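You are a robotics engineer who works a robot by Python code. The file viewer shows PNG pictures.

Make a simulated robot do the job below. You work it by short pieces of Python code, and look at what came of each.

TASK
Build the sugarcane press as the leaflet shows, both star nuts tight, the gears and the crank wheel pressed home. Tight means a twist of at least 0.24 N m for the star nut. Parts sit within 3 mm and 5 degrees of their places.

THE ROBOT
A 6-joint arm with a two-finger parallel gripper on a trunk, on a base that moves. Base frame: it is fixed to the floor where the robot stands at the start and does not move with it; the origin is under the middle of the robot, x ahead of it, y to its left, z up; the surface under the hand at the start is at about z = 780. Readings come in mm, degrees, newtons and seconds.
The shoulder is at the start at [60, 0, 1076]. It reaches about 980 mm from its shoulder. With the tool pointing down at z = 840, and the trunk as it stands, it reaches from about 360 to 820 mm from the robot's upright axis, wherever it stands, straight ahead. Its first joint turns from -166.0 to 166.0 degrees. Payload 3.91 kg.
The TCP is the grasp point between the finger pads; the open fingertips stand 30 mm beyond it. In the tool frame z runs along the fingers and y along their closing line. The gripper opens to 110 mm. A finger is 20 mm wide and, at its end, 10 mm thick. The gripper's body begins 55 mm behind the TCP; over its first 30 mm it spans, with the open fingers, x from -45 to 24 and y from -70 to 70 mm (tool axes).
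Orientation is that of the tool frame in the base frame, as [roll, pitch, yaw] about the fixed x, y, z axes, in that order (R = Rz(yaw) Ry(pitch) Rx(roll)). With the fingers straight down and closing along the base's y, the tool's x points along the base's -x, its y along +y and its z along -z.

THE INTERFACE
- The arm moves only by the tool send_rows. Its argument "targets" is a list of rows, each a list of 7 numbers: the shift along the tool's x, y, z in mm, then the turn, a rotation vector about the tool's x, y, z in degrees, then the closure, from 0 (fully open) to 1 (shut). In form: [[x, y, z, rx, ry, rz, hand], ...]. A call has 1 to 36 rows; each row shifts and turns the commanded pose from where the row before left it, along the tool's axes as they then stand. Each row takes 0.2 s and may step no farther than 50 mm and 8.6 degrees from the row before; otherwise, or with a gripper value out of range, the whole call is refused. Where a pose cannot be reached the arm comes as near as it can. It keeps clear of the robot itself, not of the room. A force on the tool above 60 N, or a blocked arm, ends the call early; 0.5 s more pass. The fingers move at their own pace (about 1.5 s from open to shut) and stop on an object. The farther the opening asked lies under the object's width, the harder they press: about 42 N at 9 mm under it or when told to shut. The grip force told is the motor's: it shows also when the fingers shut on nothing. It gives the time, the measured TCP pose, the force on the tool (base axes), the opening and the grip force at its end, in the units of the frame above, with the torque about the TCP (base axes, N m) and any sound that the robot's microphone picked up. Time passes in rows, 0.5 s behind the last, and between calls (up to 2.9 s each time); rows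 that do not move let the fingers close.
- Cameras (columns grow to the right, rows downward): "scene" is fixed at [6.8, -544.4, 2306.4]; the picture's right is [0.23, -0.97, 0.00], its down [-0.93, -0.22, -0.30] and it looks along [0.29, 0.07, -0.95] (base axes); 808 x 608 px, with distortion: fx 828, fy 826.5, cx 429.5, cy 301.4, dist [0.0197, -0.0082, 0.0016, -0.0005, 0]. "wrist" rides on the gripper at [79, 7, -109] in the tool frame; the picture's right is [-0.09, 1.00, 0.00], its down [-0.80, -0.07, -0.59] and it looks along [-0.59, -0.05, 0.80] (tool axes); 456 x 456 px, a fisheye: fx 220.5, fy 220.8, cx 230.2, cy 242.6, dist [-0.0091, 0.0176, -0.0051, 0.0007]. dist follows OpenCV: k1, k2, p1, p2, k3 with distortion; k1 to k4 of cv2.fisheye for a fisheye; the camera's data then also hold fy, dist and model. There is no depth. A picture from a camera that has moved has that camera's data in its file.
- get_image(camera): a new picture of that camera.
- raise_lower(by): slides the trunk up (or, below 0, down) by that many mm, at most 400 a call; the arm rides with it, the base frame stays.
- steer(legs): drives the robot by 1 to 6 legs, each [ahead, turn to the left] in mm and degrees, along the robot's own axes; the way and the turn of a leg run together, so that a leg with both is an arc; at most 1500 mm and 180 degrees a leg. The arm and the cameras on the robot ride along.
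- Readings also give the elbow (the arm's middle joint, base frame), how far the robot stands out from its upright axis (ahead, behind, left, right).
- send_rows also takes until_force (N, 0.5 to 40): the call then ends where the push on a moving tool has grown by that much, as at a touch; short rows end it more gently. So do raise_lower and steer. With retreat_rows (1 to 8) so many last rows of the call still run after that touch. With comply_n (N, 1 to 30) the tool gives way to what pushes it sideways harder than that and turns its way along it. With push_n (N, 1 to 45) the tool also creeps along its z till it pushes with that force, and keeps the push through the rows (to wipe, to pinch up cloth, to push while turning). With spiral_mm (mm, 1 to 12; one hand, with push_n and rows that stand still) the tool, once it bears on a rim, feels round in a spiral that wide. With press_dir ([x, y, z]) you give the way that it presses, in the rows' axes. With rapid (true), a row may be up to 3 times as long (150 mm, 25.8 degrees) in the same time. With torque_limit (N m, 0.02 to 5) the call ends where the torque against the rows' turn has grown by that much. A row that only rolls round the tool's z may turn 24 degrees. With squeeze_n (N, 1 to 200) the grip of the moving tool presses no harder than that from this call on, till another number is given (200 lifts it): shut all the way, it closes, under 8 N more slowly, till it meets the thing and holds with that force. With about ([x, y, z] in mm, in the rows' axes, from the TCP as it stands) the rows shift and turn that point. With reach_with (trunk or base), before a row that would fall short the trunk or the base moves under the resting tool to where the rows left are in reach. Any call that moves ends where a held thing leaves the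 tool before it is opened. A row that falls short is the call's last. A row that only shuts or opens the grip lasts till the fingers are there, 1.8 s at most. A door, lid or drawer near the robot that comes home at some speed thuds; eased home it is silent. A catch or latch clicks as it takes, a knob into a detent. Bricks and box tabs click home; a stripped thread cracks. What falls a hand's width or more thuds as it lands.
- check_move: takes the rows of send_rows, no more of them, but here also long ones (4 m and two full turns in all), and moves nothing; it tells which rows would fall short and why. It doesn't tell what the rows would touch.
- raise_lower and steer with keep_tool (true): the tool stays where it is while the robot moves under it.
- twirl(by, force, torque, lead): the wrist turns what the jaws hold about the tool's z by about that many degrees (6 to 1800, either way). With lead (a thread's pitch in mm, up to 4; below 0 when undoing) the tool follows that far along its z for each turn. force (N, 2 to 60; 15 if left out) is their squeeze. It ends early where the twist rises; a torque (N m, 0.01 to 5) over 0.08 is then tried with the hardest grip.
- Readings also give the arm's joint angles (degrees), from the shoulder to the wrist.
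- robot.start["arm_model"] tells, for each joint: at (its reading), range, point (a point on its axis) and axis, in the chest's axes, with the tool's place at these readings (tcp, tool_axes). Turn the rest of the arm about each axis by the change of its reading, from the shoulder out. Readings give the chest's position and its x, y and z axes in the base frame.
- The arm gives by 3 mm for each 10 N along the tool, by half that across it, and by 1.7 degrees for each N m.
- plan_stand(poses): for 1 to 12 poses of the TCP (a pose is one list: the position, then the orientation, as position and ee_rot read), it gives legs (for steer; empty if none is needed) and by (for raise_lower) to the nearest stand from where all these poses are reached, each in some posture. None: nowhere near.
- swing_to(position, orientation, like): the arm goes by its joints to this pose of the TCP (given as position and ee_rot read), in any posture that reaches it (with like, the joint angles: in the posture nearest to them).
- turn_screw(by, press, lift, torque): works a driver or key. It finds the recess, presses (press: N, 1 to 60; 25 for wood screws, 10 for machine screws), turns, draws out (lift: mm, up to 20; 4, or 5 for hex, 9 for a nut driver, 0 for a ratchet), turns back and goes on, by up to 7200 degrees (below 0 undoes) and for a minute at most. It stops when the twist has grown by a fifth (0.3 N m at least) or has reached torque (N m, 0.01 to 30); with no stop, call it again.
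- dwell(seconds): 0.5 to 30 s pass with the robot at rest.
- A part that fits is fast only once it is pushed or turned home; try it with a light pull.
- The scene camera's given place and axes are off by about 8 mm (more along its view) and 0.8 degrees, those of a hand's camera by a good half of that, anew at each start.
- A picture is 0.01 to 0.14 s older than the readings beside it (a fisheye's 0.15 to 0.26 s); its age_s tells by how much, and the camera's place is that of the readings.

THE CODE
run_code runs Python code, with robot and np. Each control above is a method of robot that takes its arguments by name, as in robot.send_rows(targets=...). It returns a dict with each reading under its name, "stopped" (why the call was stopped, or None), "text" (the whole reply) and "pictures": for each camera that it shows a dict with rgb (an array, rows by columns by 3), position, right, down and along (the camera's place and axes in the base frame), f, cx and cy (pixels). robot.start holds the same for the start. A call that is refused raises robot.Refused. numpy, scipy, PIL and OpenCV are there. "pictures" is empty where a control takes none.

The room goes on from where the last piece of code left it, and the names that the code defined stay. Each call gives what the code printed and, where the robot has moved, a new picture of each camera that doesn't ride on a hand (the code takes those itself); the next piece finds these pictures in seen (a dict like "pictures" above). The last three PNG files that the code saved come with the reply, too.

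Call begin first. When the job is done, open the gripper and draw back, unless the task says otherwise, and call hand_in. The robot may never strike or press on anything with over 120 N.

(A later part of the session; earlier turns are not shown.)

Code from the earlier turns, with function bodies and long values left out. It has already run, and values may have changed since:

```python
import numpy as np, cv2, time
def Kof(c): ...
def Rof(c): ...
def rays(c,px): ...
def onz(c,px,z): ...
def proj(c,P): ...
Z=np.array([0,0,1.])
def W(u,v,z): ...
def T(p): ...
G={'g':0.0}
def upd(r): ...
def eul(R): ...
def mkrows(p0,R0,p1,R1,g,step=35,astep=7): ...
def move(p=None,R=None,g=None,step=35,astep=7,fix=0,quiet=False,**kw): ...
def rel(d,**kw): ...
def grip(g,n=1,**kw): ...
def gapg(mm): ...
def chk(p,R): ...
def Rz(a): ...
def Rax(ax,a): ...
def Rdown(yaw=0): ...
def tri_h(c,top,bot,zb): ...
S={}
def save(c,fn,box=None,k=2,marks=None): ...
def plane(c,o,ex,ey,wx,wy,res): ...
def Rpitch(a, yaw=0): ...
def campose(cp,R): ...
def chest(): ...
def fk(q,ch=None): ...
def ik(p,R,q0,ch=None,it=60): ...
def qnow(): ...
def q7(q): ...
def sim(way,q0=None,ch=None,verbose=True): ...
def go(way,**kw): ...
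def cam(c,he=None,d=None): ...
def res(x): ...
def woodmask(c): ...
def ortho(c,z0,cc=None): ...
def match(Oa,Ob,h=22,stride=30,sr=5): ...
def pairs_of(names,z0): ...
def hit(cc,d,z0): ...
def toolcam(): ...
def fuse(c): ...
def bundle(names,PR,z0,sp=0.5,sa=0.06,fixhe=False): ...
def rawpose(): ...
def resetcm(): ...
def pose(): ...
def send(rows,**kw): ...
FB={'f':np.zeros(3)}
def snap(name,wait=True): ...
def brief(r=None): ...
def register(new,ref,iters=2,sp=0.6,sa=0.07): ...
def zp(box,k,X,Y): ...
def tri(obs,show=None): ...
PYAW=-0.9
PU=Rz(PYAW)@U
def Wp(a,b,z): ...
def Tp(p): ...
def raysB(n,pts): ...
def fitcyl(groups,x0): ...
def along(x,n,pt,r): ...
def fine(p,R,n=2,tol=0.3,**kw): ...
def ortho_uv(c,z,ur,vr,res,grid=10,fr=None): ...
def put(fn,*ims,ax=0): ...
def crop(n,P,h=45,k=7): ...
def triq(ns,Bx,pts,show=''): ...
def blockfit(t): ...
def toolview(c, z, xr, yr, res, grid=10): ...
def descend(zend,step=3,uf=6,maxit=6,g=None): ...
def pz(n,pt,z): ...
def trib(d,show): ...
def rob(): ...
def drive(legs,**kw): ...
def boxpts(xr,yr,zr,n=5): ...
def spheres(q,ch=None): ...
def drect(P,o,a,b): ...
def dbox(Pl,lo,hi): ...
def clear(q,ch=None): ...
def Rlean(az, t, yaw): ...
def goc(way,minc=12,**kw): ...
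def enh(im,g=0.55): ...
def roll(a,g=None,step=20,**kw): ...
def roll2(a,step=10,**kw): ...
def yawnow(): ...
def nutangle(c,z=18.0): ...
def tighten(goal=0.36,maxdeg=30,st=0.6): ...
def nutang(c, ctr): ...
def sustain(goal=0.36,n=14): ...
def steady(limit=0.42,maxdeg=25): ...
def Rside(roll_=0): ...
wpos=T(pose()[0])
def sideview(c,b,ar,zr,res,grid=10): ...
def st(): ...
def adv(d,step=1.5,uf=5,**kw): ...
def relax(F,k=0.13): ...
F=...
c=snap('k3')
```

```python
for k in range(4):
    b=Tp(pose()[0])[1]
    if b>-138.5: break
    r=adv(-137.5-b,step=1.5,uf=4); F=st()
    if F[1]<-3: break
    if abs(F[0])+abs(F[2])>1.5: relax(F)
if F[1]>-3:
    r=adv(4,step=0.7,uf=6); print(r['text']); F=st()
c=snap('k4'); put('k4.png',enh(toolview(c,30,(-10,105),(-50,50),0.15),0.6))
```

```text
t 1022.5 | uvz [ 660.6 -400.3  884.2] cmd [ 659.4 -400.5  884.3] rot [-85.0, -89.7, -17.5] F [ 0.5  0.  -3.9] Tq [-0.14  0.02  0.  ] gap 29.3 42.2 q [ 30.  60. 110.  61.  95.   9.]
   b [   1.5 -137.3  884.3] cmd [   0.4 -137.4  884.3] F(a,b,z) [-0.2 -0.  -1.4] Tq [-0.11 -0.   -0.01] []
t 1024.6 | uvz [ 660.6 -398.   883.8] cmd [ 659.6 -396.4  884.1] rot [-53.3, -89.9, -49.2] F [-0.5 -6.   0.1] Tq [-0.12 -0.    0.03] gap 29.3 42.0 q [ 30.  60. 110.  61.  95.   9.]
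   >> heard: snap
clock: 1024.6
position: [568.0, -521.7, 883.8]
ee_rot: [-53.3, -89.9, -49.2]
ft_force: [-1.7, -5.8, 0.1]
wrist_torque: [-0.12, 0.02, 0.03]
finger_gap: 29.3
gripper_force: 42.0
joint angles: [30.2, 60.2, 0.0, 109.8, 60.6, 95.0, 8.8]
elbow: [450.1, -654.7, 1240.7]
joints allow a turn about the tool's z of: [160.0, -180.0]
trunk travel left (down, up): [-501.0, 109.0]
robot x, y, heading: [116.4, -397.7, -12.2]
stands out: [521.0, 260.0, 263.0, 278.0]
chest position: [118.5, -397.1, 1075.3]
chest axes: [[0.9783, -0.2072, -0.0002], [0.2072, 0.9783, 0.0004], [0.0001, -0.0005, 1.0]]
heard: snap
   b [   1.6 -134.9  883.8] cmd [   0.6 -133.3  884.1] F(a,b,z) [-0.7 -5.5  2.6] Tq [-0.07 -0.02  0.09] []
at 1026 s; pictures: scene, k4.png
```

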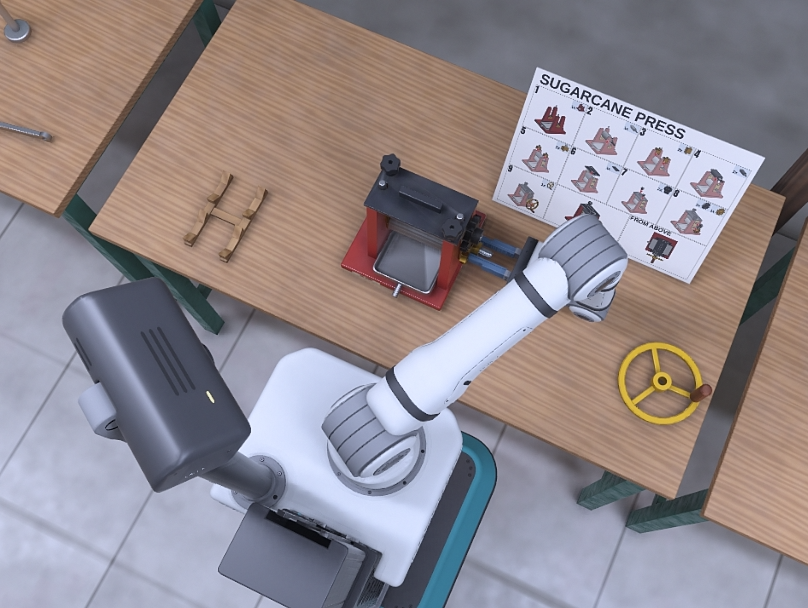

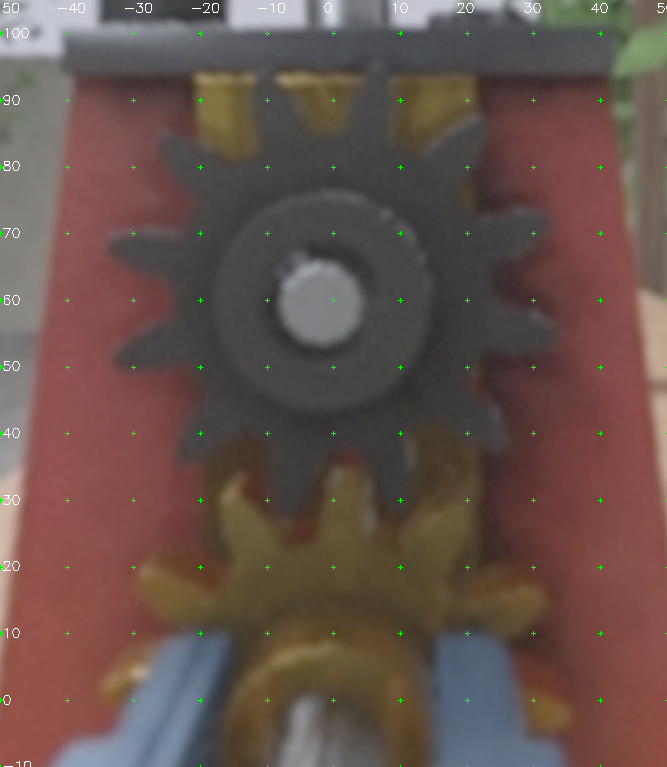

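```python
for d in (-1.2,-0.8,-0.6,-0.6,-0.5):
    send([[0,0,d,0,0,0,G['g']]]); F=st()
    if F[1]>3.5: break
```

```text
b [   1.6 -134.9  883.8] cmd [   0.7 -134.6  884.1] F(a,b,z) [ 0.6 -2.1  3.1] Tq [-0.06 -0.01  0.08] []
   b [   1.6 -134.8  883.8] cmd [   0.7 -135.3  884. ] F(a,b,z) [ 0.9 -2.4  2.6] Tq [-0.07 -0.02  0.03] []
   b [   1.6 -134.8  883.8] cmd [   0.8 -135.7  884. ] F(a,b,z) [ 0.6 -2.5 -1.5] Tq [0.02 0.   0.07] []
   b [   1.2 -134.9  883.8] cmd [   0.9 -136.1  884. ] F(a,b,z) [ 1.4  0.9 -1.7] Tq [-0.05 -0.    0.01] []
   b [   1.2 -134.9  883.8] cmd [   0.9 -136.6  883.9] F(a,b,z) [1.7 3.3 2.8] Tq [-0.07 -0.    0.02] []
at 1030 s; pictures: scene
```

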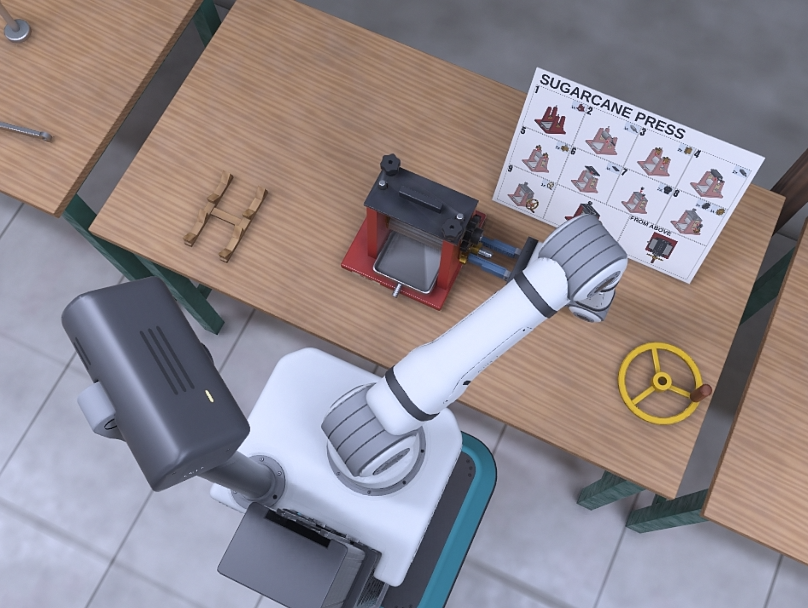

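```python
send([[0,0,0.8,0,0,0,G['g']]]); F=st()
grip(gapg(46)); FB['f']=np.zeros(3); resetcm(); st()
r=adv(-30,step=5,uf=6); st()
r=adv(-45,step=15,uf=8); st()
c=snap('k5'); save(c,'k5.png',None,2)
p,R=pose(); print(Tp(p))
put('k5b.png',enh(toolview(c,abs(Tp(p)[1])-104,(-45,105),(-50,50),0.18),0.6))
```

```text
b [   1.2 -134.9  883.8] cmd [   0.9 -135.7  883.9] F(a,b,z) [0.1 0.2 2.9] Tq [-0.01  0.02  0.  ] []
t 1031.6 | uvz [ 660.4 -397.9  883.5] cmd [ 659.9 -398.8  883.9] rot [-54.8, -89.8, -47.6] F [-0.4  0.3  0.5] Tq [ 0.03 -0.04  0.  ] gap 46.3 0.0 q [ 30.  60. 110.  61.  95.   9.]
   b [   1.4 -134.8  883.6] cmd [   1.4 -134.8  883.5] F(a,b,z) [ 0.2 -0.4 -0.2] Tq [-0.01 -0.    0.02] []
t 1033.9 | uvz [ 657.6 -429.   883. ] cmd [ 658.8 -428.5  883.2] rot [-57.7, -89.8, -44.8] F [-0.1  0.2  1.2] Tq [-0.01 -0.03  0.  ] gap 46.3 0.0 q [ 33.  61. 107.  58.  97.  10.]
   b [  -0.7 -166.1  882.7] cmd [   0.3 -165.4  883.2] F(a,b,z) [ 0.2 -0.2  0.1] Tq [-0.01  0.01  0.03] []
t 1036.6 | uvz [ 656.  -475.3  885.2] cmd [ 657.3 -474.1  883.9] rot [-52.6, -89.9, -49.8] F [0.2 0.5 0.5] Tq [0.01 0.   0.02] gap 46.3 0.0 q [ 38.  62. 102.  54. 100.  13.]
   b [  -1.5 -212.   885.1] cmd [  -0.5 -211.1  883.9] F(a,b,z) [ 0.3  0.3 -0.3] Tq [-0.02 -0.02  0.  ] []
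[  -0.45 -211.06  883.87]
at 1038 s; pictures: scene, k5.png, k5b.png
```

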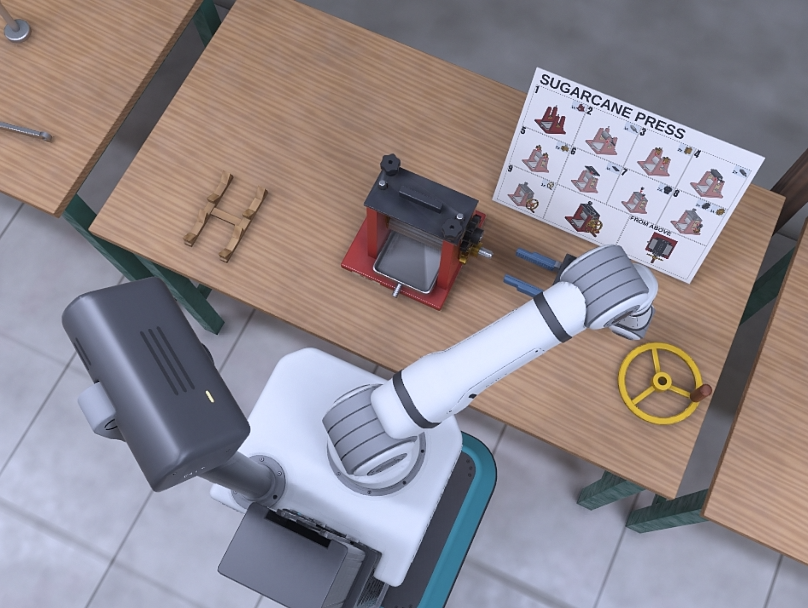

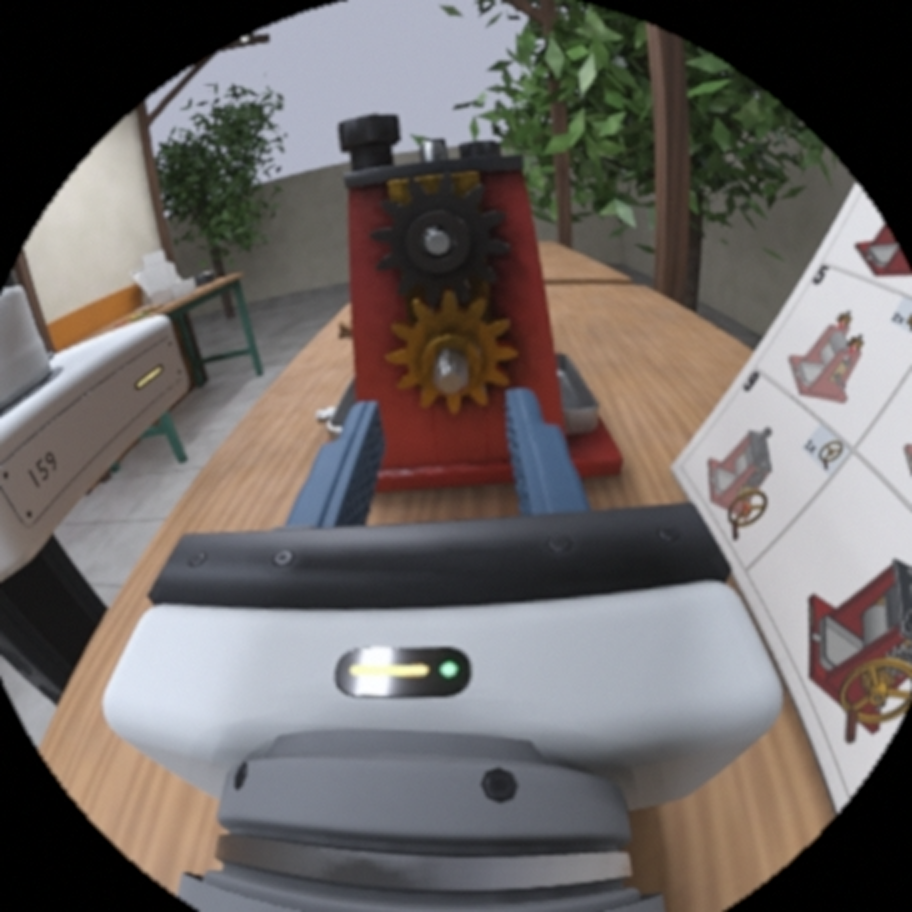

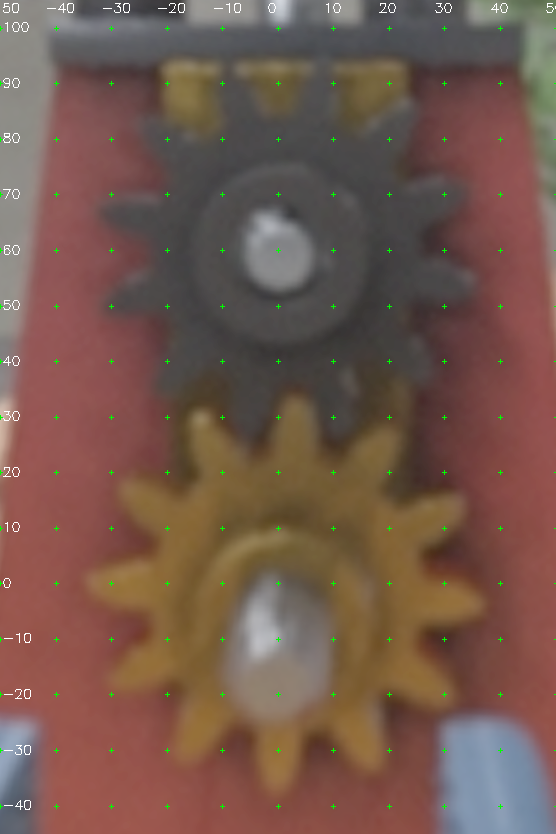

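```python
print(wpos, T(wpos) if len(np.shape(wpos)) and len(wpos)==3 else '')
Rw=Rdown(-90+PYAW)
G['g']=gapg(52)
way=[(Wp(0,-235,960),Rside()),(W(660,-540,990),Rw),(W(590.3,-784,990),Rw),(W(590.3,-784,920),Rw)]
goc(way)
c=snap('w1'); save(c,'w1.png',None,2)
put('w1b.png',ortho_uv(c,803.7,(540,640),(-834,-734),0.15))
```

```text
[ 590.25 -783.97  821.65] [ 734.7  -650.55  821.65]
clearance {'leaf': 95, 'stove': 201, 'press': 94, 'table': 61}
t 1038.7 | uvz [ 658.3 -496.4  958.7] cmd [ 657.7 -497.5  959.6] rot [-80.1, -89.8, -22.4] F [-0.3 -0.7 -0.5] Tq [-0.01 -0.01  0.04] gap 52.5 0.0 q [ 40.  53. 104.  53. 104.  18.]
t 1041.9 | uvz [ 659.9 -540.7  990.8] cmd [ 660.  -540.5  990.5] rot [179.8, 0.1, 77.6] F [0.1 0.7 0.6] Tq [-0.    0.02 -0.04] gap 52.5 0.1 q [ 23.  19. 119.   0.  42.  68.]
t 1044.0 | uvz [ 591.8 -783.3  989.6] cmd [ 591.2 -783.6  989.7] rot [179.9, -0.2, 77.5] F [-0.7 -0.2  0.7] Tq [-0.04 -0.03  0.  ] gap 52.5 0.0 q [ 51.  30. 101.   0.  50.  40.]
t 1044.9 | uvz [ 590.3 -785.5  920.7] cmd [ 590.3 -784.6  920.3] rot [179.9, -0.1, 77.5] F [-0.2  0.2  0.1] Tq [-0.    0.01 -0.01] gap 52.5 0.1 q [ 51.  36. 103.   0.  41.  39.]
at 1045 s; pictures: scene, w1.png, w1b.png
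```

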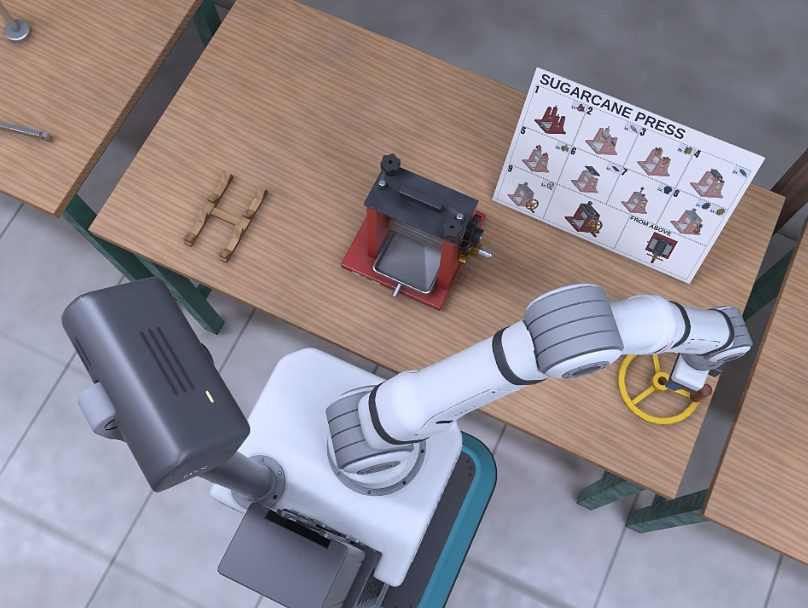

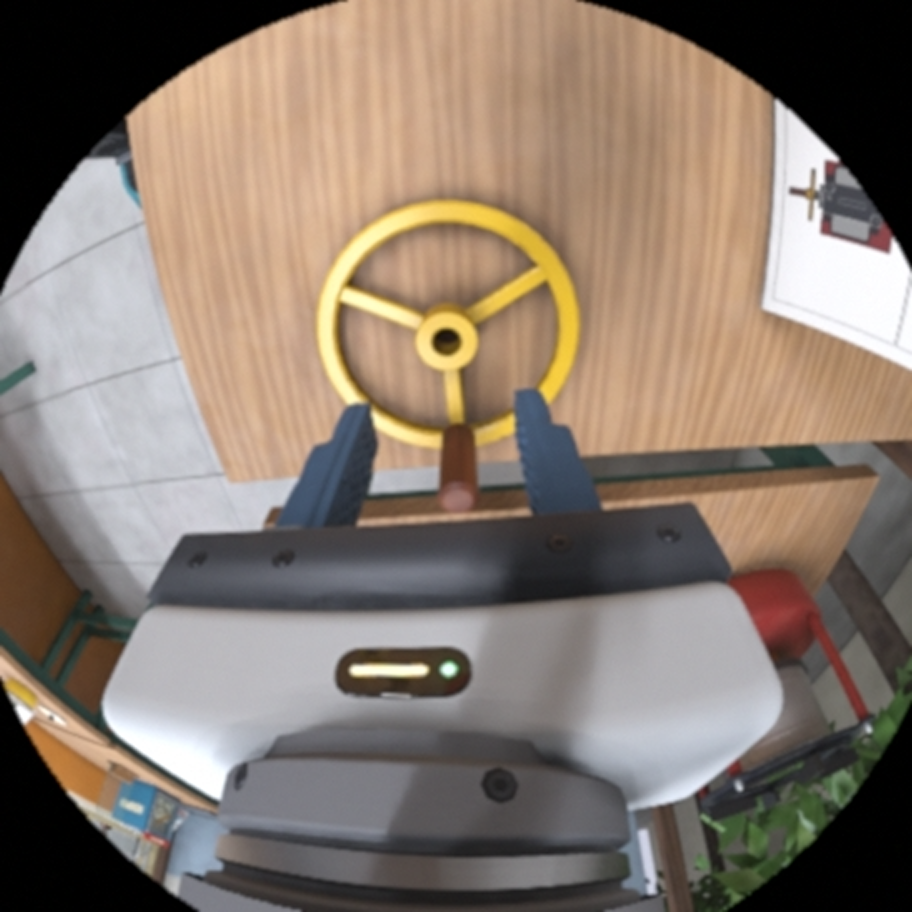

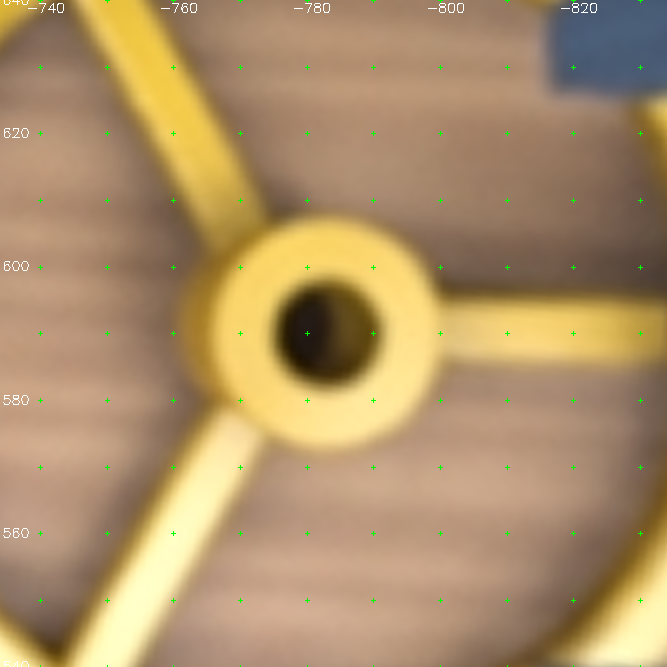

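```python
move(W(590.2,-783.3,845),Rw,step=15,until_force=8)
fine(W(590.2,-783.3,842),Rw)
c=snap('w2'); p,R=pose()
put('w2.png',toolview(c,p[2]-803.7,(-45,45),(-45,45),0.12))
```

```text
t 1048.8 | uvz [ 587.8 -785.1  844.7] cmd [ 589.4 -783.9  844.9] rot [-179.9, 0.0, 77.8] F [ 0.3 -0.6 -0.1] Tq [-0.02  0.03  0.01] gap 52.5 0.1 q [ 51.  44. 104.  -0.  33.  40.]
t 1049.6 | uvz [ 590.  -782.9  840.6] cmd [ 590.2 -783.2  841.7] rot [-179.9, 0.0, 77.8] F [-0.1  0.9  0. ] Tq [0.02 0.   0.  ] gap 52.5 0.1 q [ 51.  44. 104.  -0.  33.  40.]
at 1050 s; pictures: scene, w2.png
```

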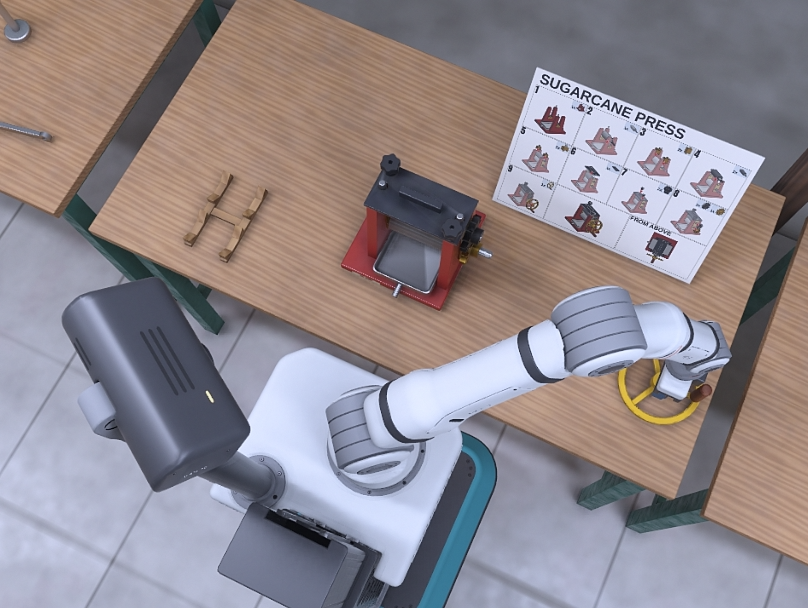

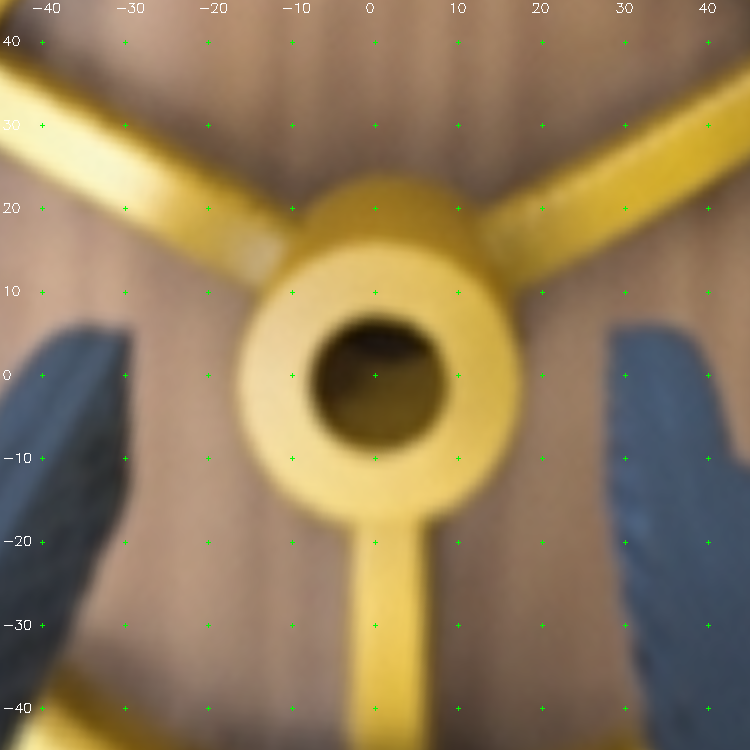

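```python
send([[-0.7,0.4,0,0,0,0,G['g']]])
p,R=pose(); move(np.r_[p[:2],822.0],R,step=3,until_force=5)
st()
c=snap('w3'); p,R=pose()
put('w3.png',toolview(c,p[2]-803.7,(-45,45),(-45,45),0.12))
```

```text
t 1052.7 | uvz [ 590.9 -783.1  823.7] cmd [ 590.5 -783.8  822.3] rot [-179.9, 0.1, 77.8] F [-0.6  0.7  0.3] Tq [-0.02 -0.    0.01] gap 52.5 0.1 q [ 51.  46. 103.  -0.  31.  40.]
   b [ -62.2 -521.1  823.5] cmd [ -62.4 -521.7  822.3] F(a,b,z) [0.3 0.2 0.1] Tq [ 0.   -0.02 -0.02] []
at 1054 s; pictures: scene, w3.png
```

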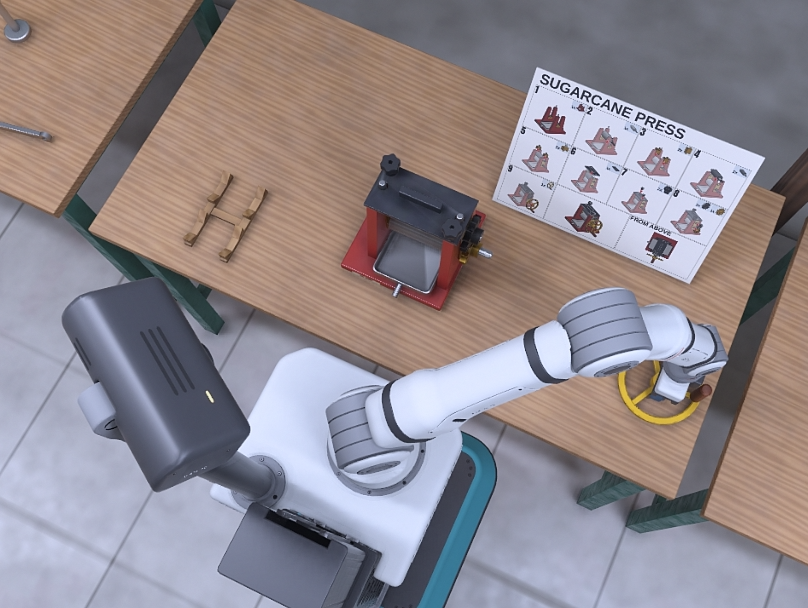

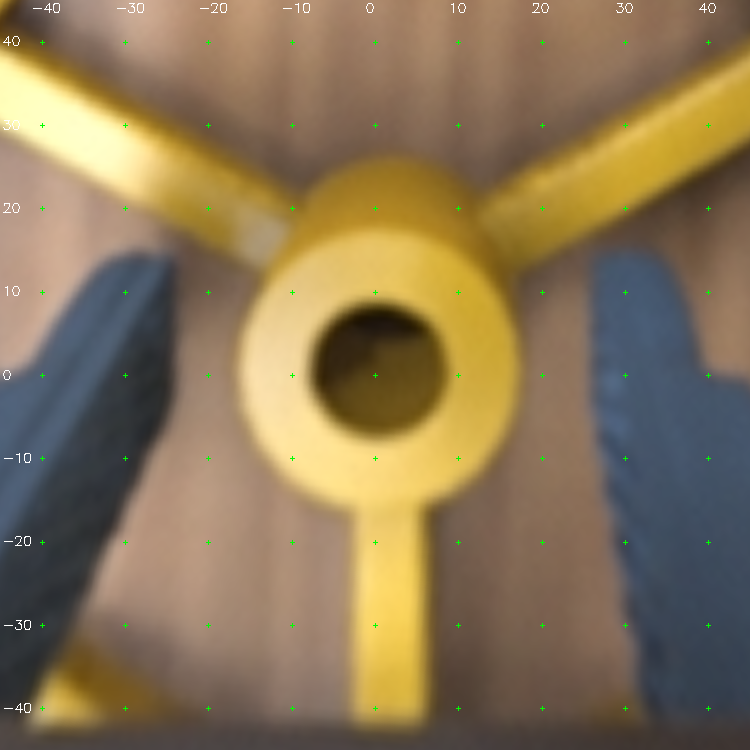

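```python
send([[0.3,0.4,0,0,0,0,G['g']]])
grip(1.0,squeeze_n=200); st()
c=snap('w4'); a=toolview(c,18.6,(-45,45),(-45,45),0.15)
p,R=pose(); move(p+Z*25,R,step=5); FB['f']=np.array([0,0,-4.2]); st()
p,R=pose(); move(p+Z*60,R,step=20); st()
c=snap('w5'); b=toolview(c,18.6,(-45,45),(-45,45),0.15)
put('w4.png',a,b,ax=1); save(c,'w5.png',None,2)
```

```text
t 1055.3 | uvz [ 590.7 -783.5  823.2] cmd [ 590.9 -783.5  822.4] rot [-179.9, 0.0, 77.8] F [-0.3  0.2  0.8] Tq [-0.05 -0.15  0.11] gap 33.9 42.1 q [ 51.  46. 103.  -0.  31.  40.]
   b [ -62.4 -521.4  823.2] cmd [ -62.  -521.4  822.4] F(a,b,z) [-0.6  0.   1.3] Tq [ 0.09 -0.14  0.08] []
t 1057.7 | uvz [ 590.2 -784.5  847.4] cmd [ 590.8 -783.6  847.6] rot [-179.9, 0.0, 77.8] F [ 0.8 -0.4 -4.6] Tq [ 0.02  0.01 -0.05] gap 33.9 42.4 q [ 51.  43. 103.  -0.  34.  40.]
   b [ -62.4 -522.6  847. ] cmd [ -62.1 -521.5  847.6] F(a,b,z) [-0.1  0.   0. ] Tq [ 0.01 -0.02 -0.03] []
t 1059.3 | uvz [ 591.4 -783.7  908.2] cmd [ 590.9 -783.6  907.7] rot [-179.8, 0.0, 77.8] F [ 0.2  0.4 -3.1] Tq [ 0.   -0.01 -0.02] gap 33.9 42.1 q [ 51.  37. 103.  -0.  40.  40.]
   b [ -61.6 -521.8  908. ] cmd [ -62.  -521.5  907.7] F(a,b,z) [-0.1 -0.2  0.2] Tq [-0.06 -0.02 -0.02] []
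at 1060 s; pictures: scene, w4.png, w5.png
```

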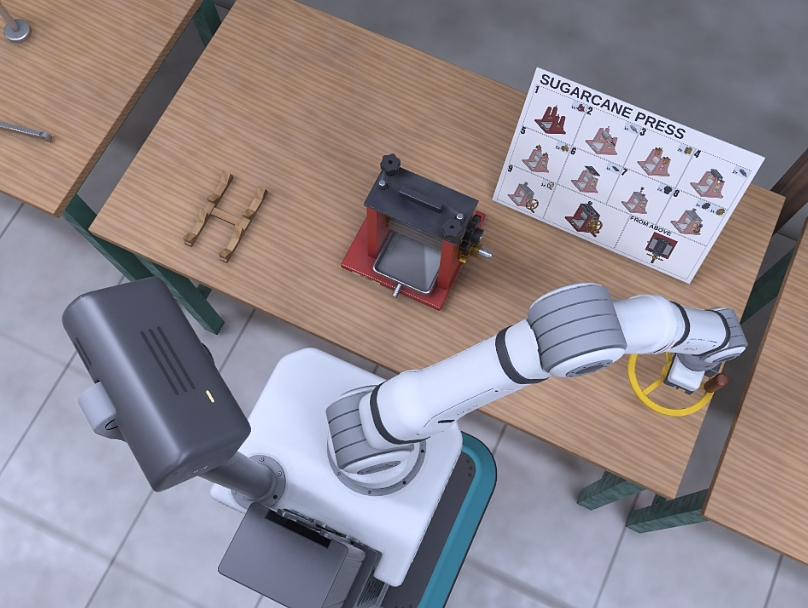

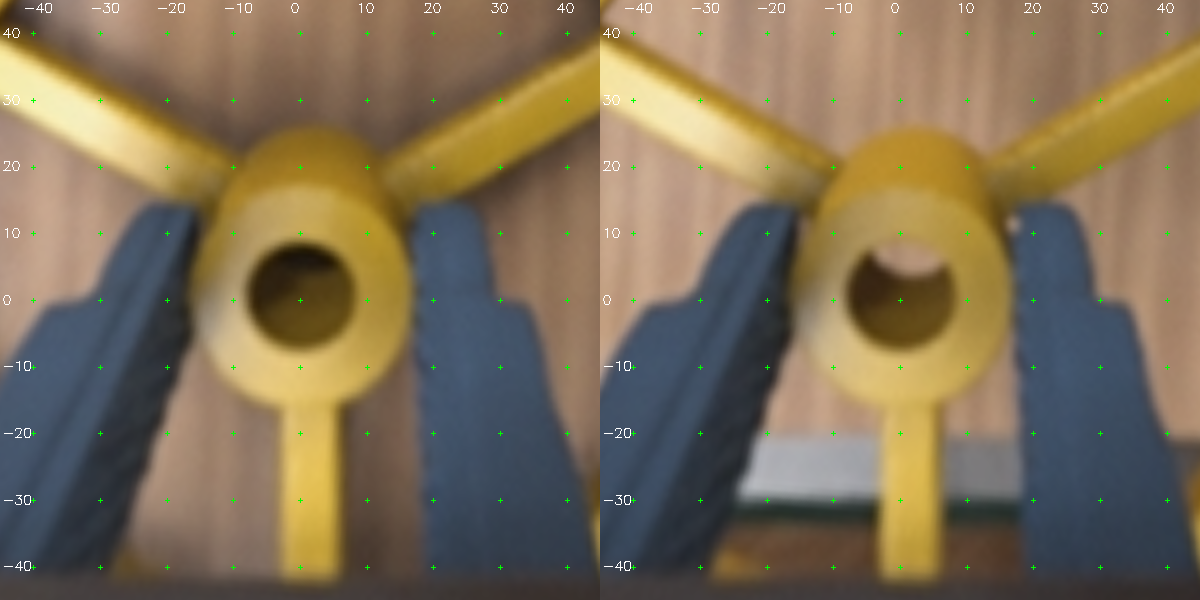

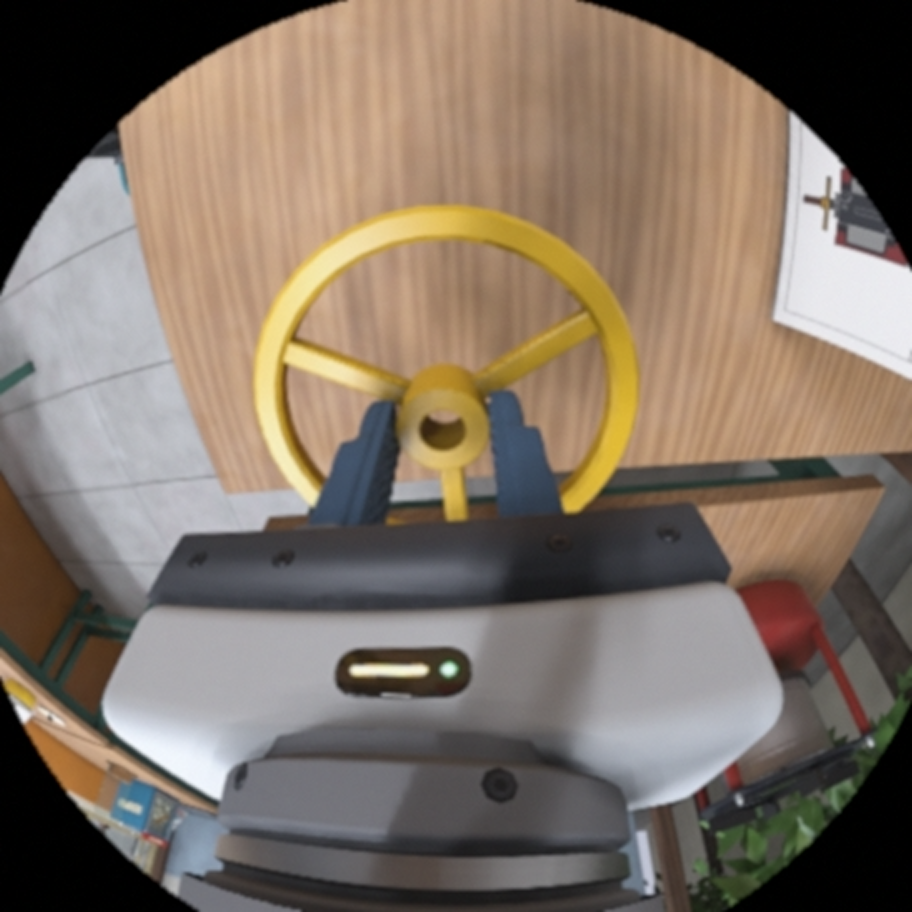

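```python
way=[(W(590.3,-784,980),Rw),(W(655,-580,980),Rw),(Wp(0,-255,950),Rside()),(Wp(0.5,-225,884),Rside())]
goc(way,step=25,astep=5)
fine(Wp(0.5,-212,884),Rside(),step=6); st()
c=snap('w6'); save(c,'w6.png',None,2)
p,R=pose(); b=abs(Tp(p)[1])
put('w6b.png',toolview(c,18.6,(-45,45),(-45,45),0.15),enh(toolview(c,b-104,(-20,110),(-50,50),0.2166),0.6),ax=1)
```

```text
clearance {'leaf': 87, 'stove': 201, 'press': 103, 'table': 46}
   !! off the command by [ 4.52 -0.36  1.4 ]
t 1061.4 | uvz [ 594.8 -784.4  981.4] cmd [ 591.3 -784.1  980.3] rot [-179.8, 0.0, 77.8] F [-0.7  0.3 -3.8] Tq [ 0.02  0.01 -0.03] gap 33.9 41.9 q [ 50.  30. 101.  -0.  49.  40.]
t 1063.7 | uvz [ 654.9 -582.7  979.5] cmd [ 655.  -581.4  979.7] rot [-179.8, 0.0, 77.8] F [ 0.1 -0.1 -4.1] Tq [ 0.02  0.   -0.01] gap 33.9 41.5 q [ 28.  21. 117.  -0.  42.  62.]
t 1067.9 | uvz [ 659.2 -516.4  948.7] cmd [ 658.5 -517.   949.1] rot [-156.5, -90.0, 53.9] F [-0.2  0.9 -3.7] Tq [-0.18 -0.01 -0.01] gap 33.9 42.5 q [ 41.  55. 101.  52. 105.  19.]
t 1069.0 | uvz [ 658.7 -488.4  885.3] cmd [ 658.3 -488.2  884.6] rot [177.4, -89.8, 80.1] F [-0.2 -0.5 -4.4] Tq [-0.14 -0.04  0.  ] gap 33.9 41.8 q [ 39.  62. 100.  53. 100.  14.]
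t 1070.6 | uvz [ 656.2 -475.1  884.5] cmd [ 657.8 -475.1  884.1] rot [118.6, -89.8, 139.4] F [ 0.4 -0.5 -3.9] Tq [-0.1  -0.01 -0.02] gap 33.9 41.8 q [ 38.  62. 102.  53. 100.  13.]
   b [  -1.7 -212.   884.5] cmd [   0.  -212.   884.1] F(a,b,z) [-0.4 -0.2  0.4] Tq [-0.14  0.    0.  ] []
Traceback (most recent call last):
  File "code110", line 6, in <module>
    put('w6b.png',toolview(c,18.6,(-45,45),(-45,45),0.15),enh(toolview(c,b-104,(-20,110),(-50,50),0.2166),0.6),ax=1)
    ~~~^^^^^^^^^^^^^^^^^^^^^^^^^^^^^^^^^^^^^^^^^^^^^^^^^^^^^^^^^^^^^^^^^^^^^^^^^^^^^^^^^^^^^^^^^^^^^^^^^^^^^^^^^^^^^
  File "code21", line 23, in put
    Image.fromarray(np.concatenate(ims,ax)).save(fn)
                    ~~~~~~~~~~~~~~^^^^^^^^
ValueError: all the input array dimensions except for the concatenation axis must match exactly, but along dimension 0, the array at index 0 has size 600 and the array at index 1 has size 601
at 1072 s; pictures: scene, w6.png
```

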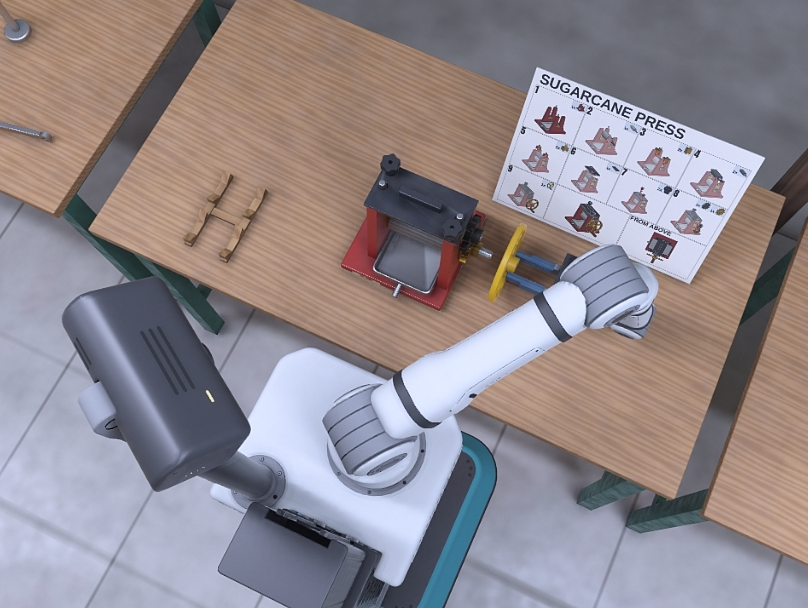

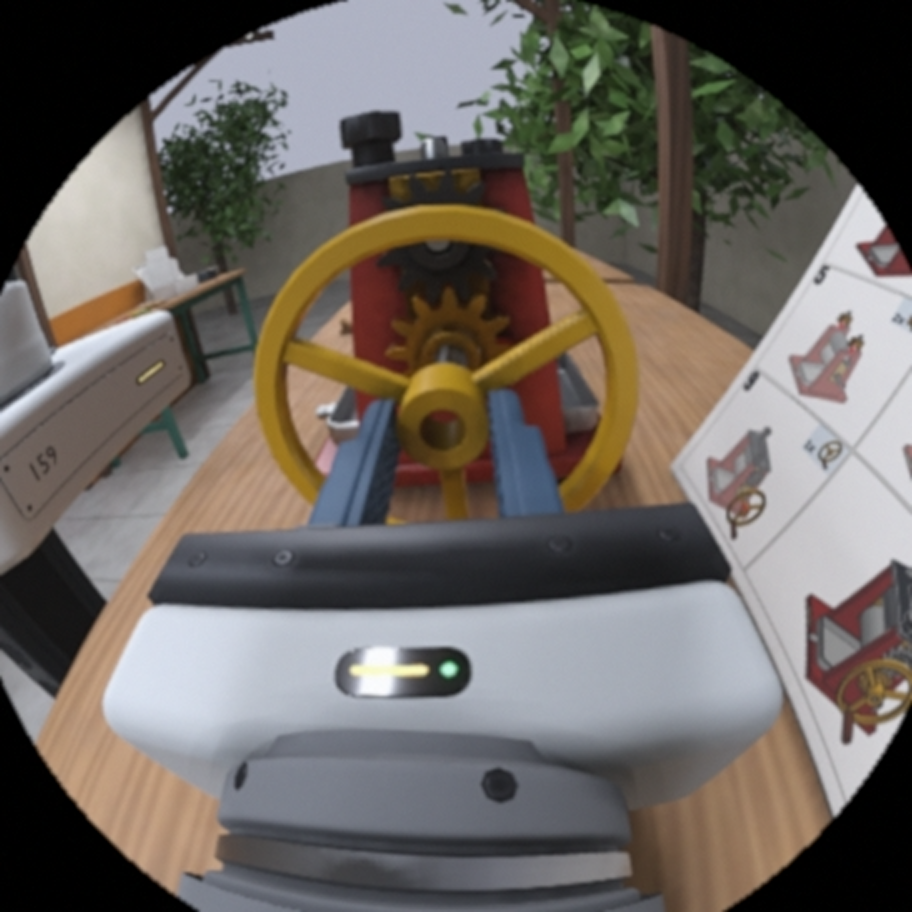

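```python
r=adv(14,step=3,uf=4); st()
c=snap('w7')
p,R=pose(); b=abs(Tp(p)[1]); print(b)
put('w7a.png',toolview(c,18.6,(-45,45),(-45,45),0.15))
put('w7b.png',enh(toolview(c,b-104,(-20,110),(-50,50),0.18),0.6))
put('w7c.png',enh(toolview(c,b-91,(60,120),(-50,50),0.12),0.6),enh(toolview(S['k2'],181-91,(60,120),(-50,50),0.12),0.6),ax=0)
```

```text
t 1073.1 | uvz [ 657.8 -461.   883.4] cmd [ 657.9 -461.1  884. ] rot [114.8, -89.7, 143.0] F [ 0.2 -0.2 -4. ] Tq [-0.16 -0.01  0.03] gap 33.9 41.8 q [ 36.  62. 104.  55.  99.  12.]
   b [  -0.3 -198.   883.4] cmd [  -0.1 -198.   884. ] F(a,b,z) [-0.  -0.2  0.2] Tq [-0.17  0.02  0.03] []
197.999254390071
at 1074 s; pictures: scene, w7a.png, w7b.png, w7c.png
```

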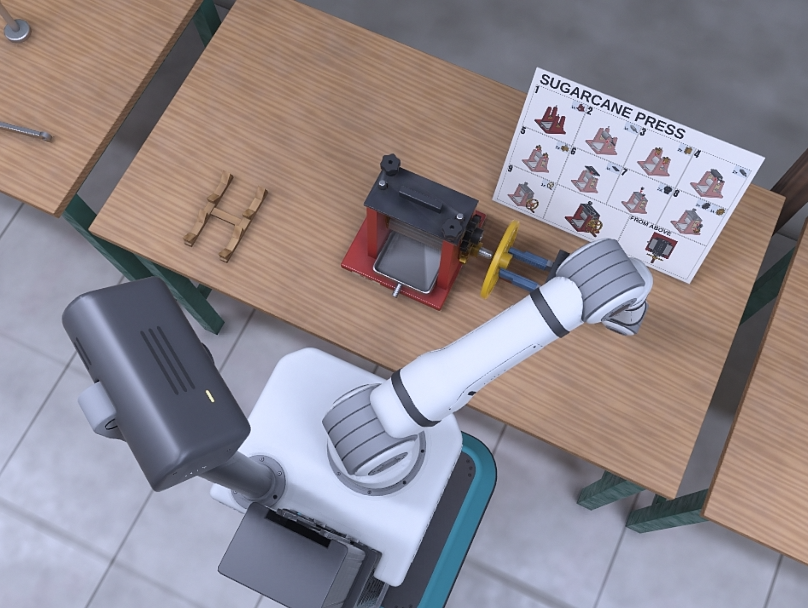

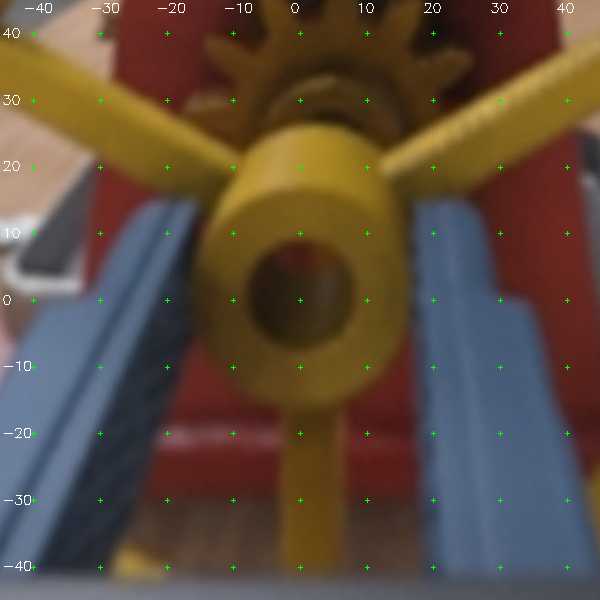

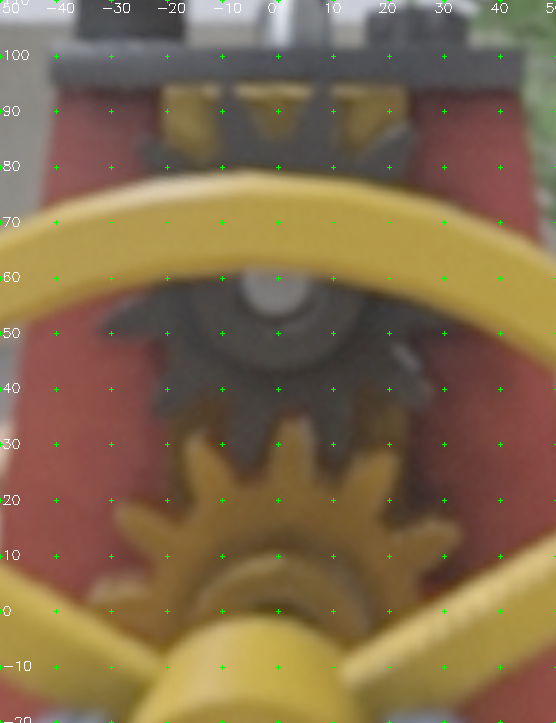

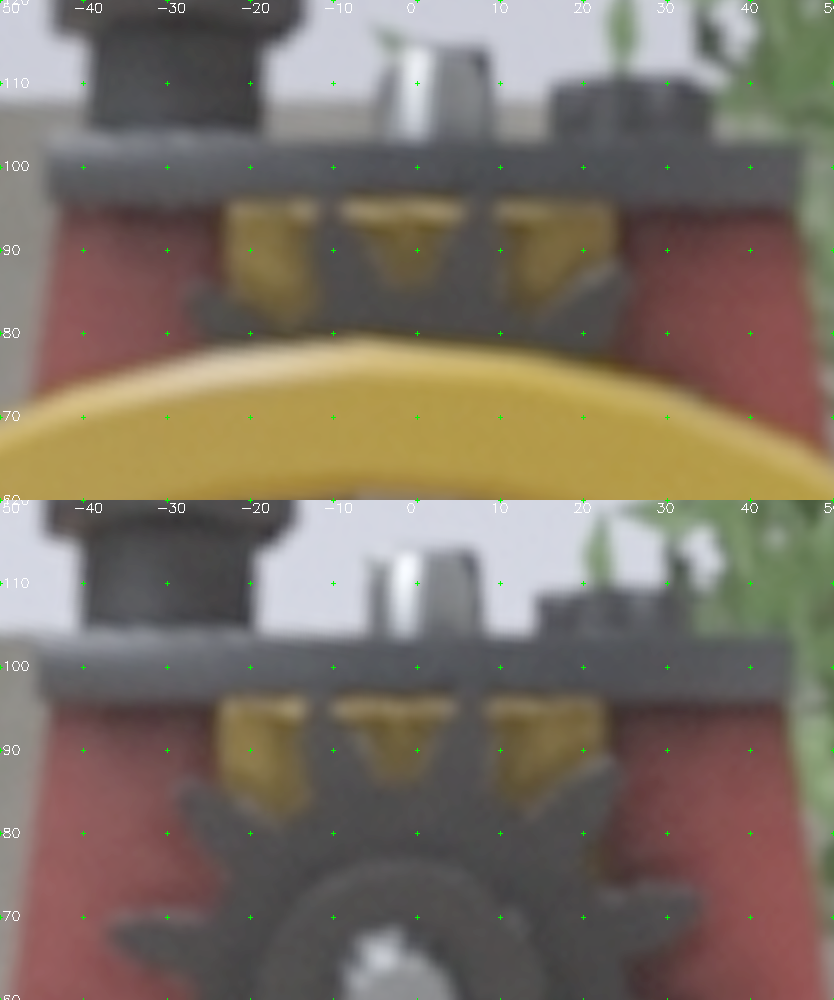

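```python
send([[-1.0,0.6,0,0,0,0,G['g']]])
r=adv(7,step=2,uf=4); F=st()
r=adv(10,step=1.0,uf=4); F=st()
c=snap('w8'); save(c,'w8.png',(130,60,330,280),4)
```

```text
t 1075.8 | uvz [ 658.6 -453.7  882.5] cmd [ 658.7 -453.9  882.9] rot [112.4, -89.8, 145.6] F [ 0.7 -0.5 -4.1] Tq [-0.12  0.02 -0.01] gap 33.9 42.4 q [ 36.  62. 104.  55.  98.  11.]
   b [   0.4 -190.8  882.5] cmd [   0.6 -190.8  882.9] F(a,b,z) [ 0.1 -0.5 -0.3] Tq [-0.14  0.04  0.01] []
t 1078.8 | uvz [ 658.8 -444.9  881.3] cmd [ 658.8 -444.   882.6] rot [58.2, -89.8, -160.3] F [ 0.3 -1.2 -0.9] Tq [ 0.05 -0.01 -0.03] gap 33.9 42.3 q [ 35.  62. 105.  56.  98.  11.]
   b [   0.6 -181.8  881.1] cmd [   0.6 -180.9  882.6] F(a,b,z) [ 0.7 -0.8  4.7] Tq [ 0.05 -0.02 -0.02] []
at 1080 s; pictures: scene, w8.png
```

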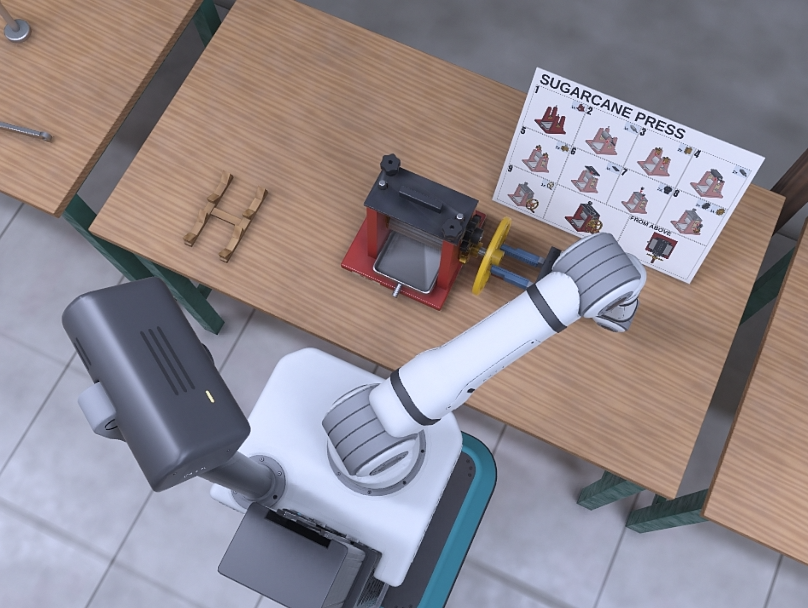

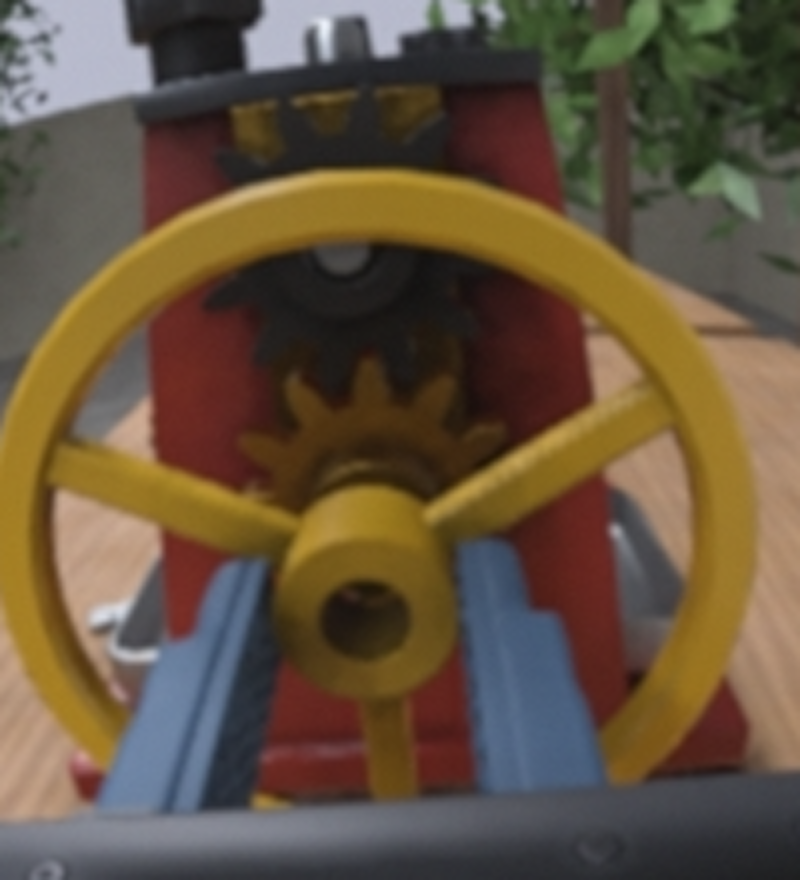

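```python
relax(F); F=st()
for k in range(6):
    b=Tp(pose()[0])[1]
    if b>-167: break
    r=adv(-166-b,step=1.2,uf=4); F=st()
    if F[1]<-3: break
    if abs(F[0])+abs(F[2])>1.5: relax(F)
c=snap('w9'); save(c,'w9.png',(130,60,330,280),4)
```

```text
b [   0.1 -180.3  882.4] cmd [   0.6 -180.9  883. ] F(a,b,z) [ 1.1 -0.7  2. ] Tq [-0.06 -0.03 -0.04] []
t 1082.6 | uvz [ 657.9 -437.5  882.8] cmd [ 658.8 -437.5  883. ] rot [92.5, -89.8, 165.5] F [-0.5 -0.5 -2.5] Tq [-0.14 -0.04  0.04] gap 33.9 41.8 q [ 34.  61. 106.  57.  97.  11.]
   >> stopped in row 7: the force on the tool changed by as much as was asked; the commanded pose now lies on the row's line, as far along as the tool got
   b [  -0.7 -174.5  882.6] cmd [   0.5 -174.4  883. ] F(a,b,z) [-0.2  0.6  2. ] Tq [-0.03  0.04 -0.06] []
t 1085.4 | uvz [ 660.5 -429.2  883.1] cmd [ 659.  -429.1  883.2] rot [119.9, -89.8, 138.3] F [-0.1  0.2 -5.2] Tq [-0.17 -0.02  0.01] gap 33.9 41.4 q [ 33.  61. 107.  57.  97.  10.]
   b [   2.1 -166.2  883.1] cmd [   0.5 -166.   883.2] F(a,b,z) [-0.6  0.4 -0.4] Tq [-0.13  0.    0.03] []
at 1086 s; pictures: scene, w9.png
```

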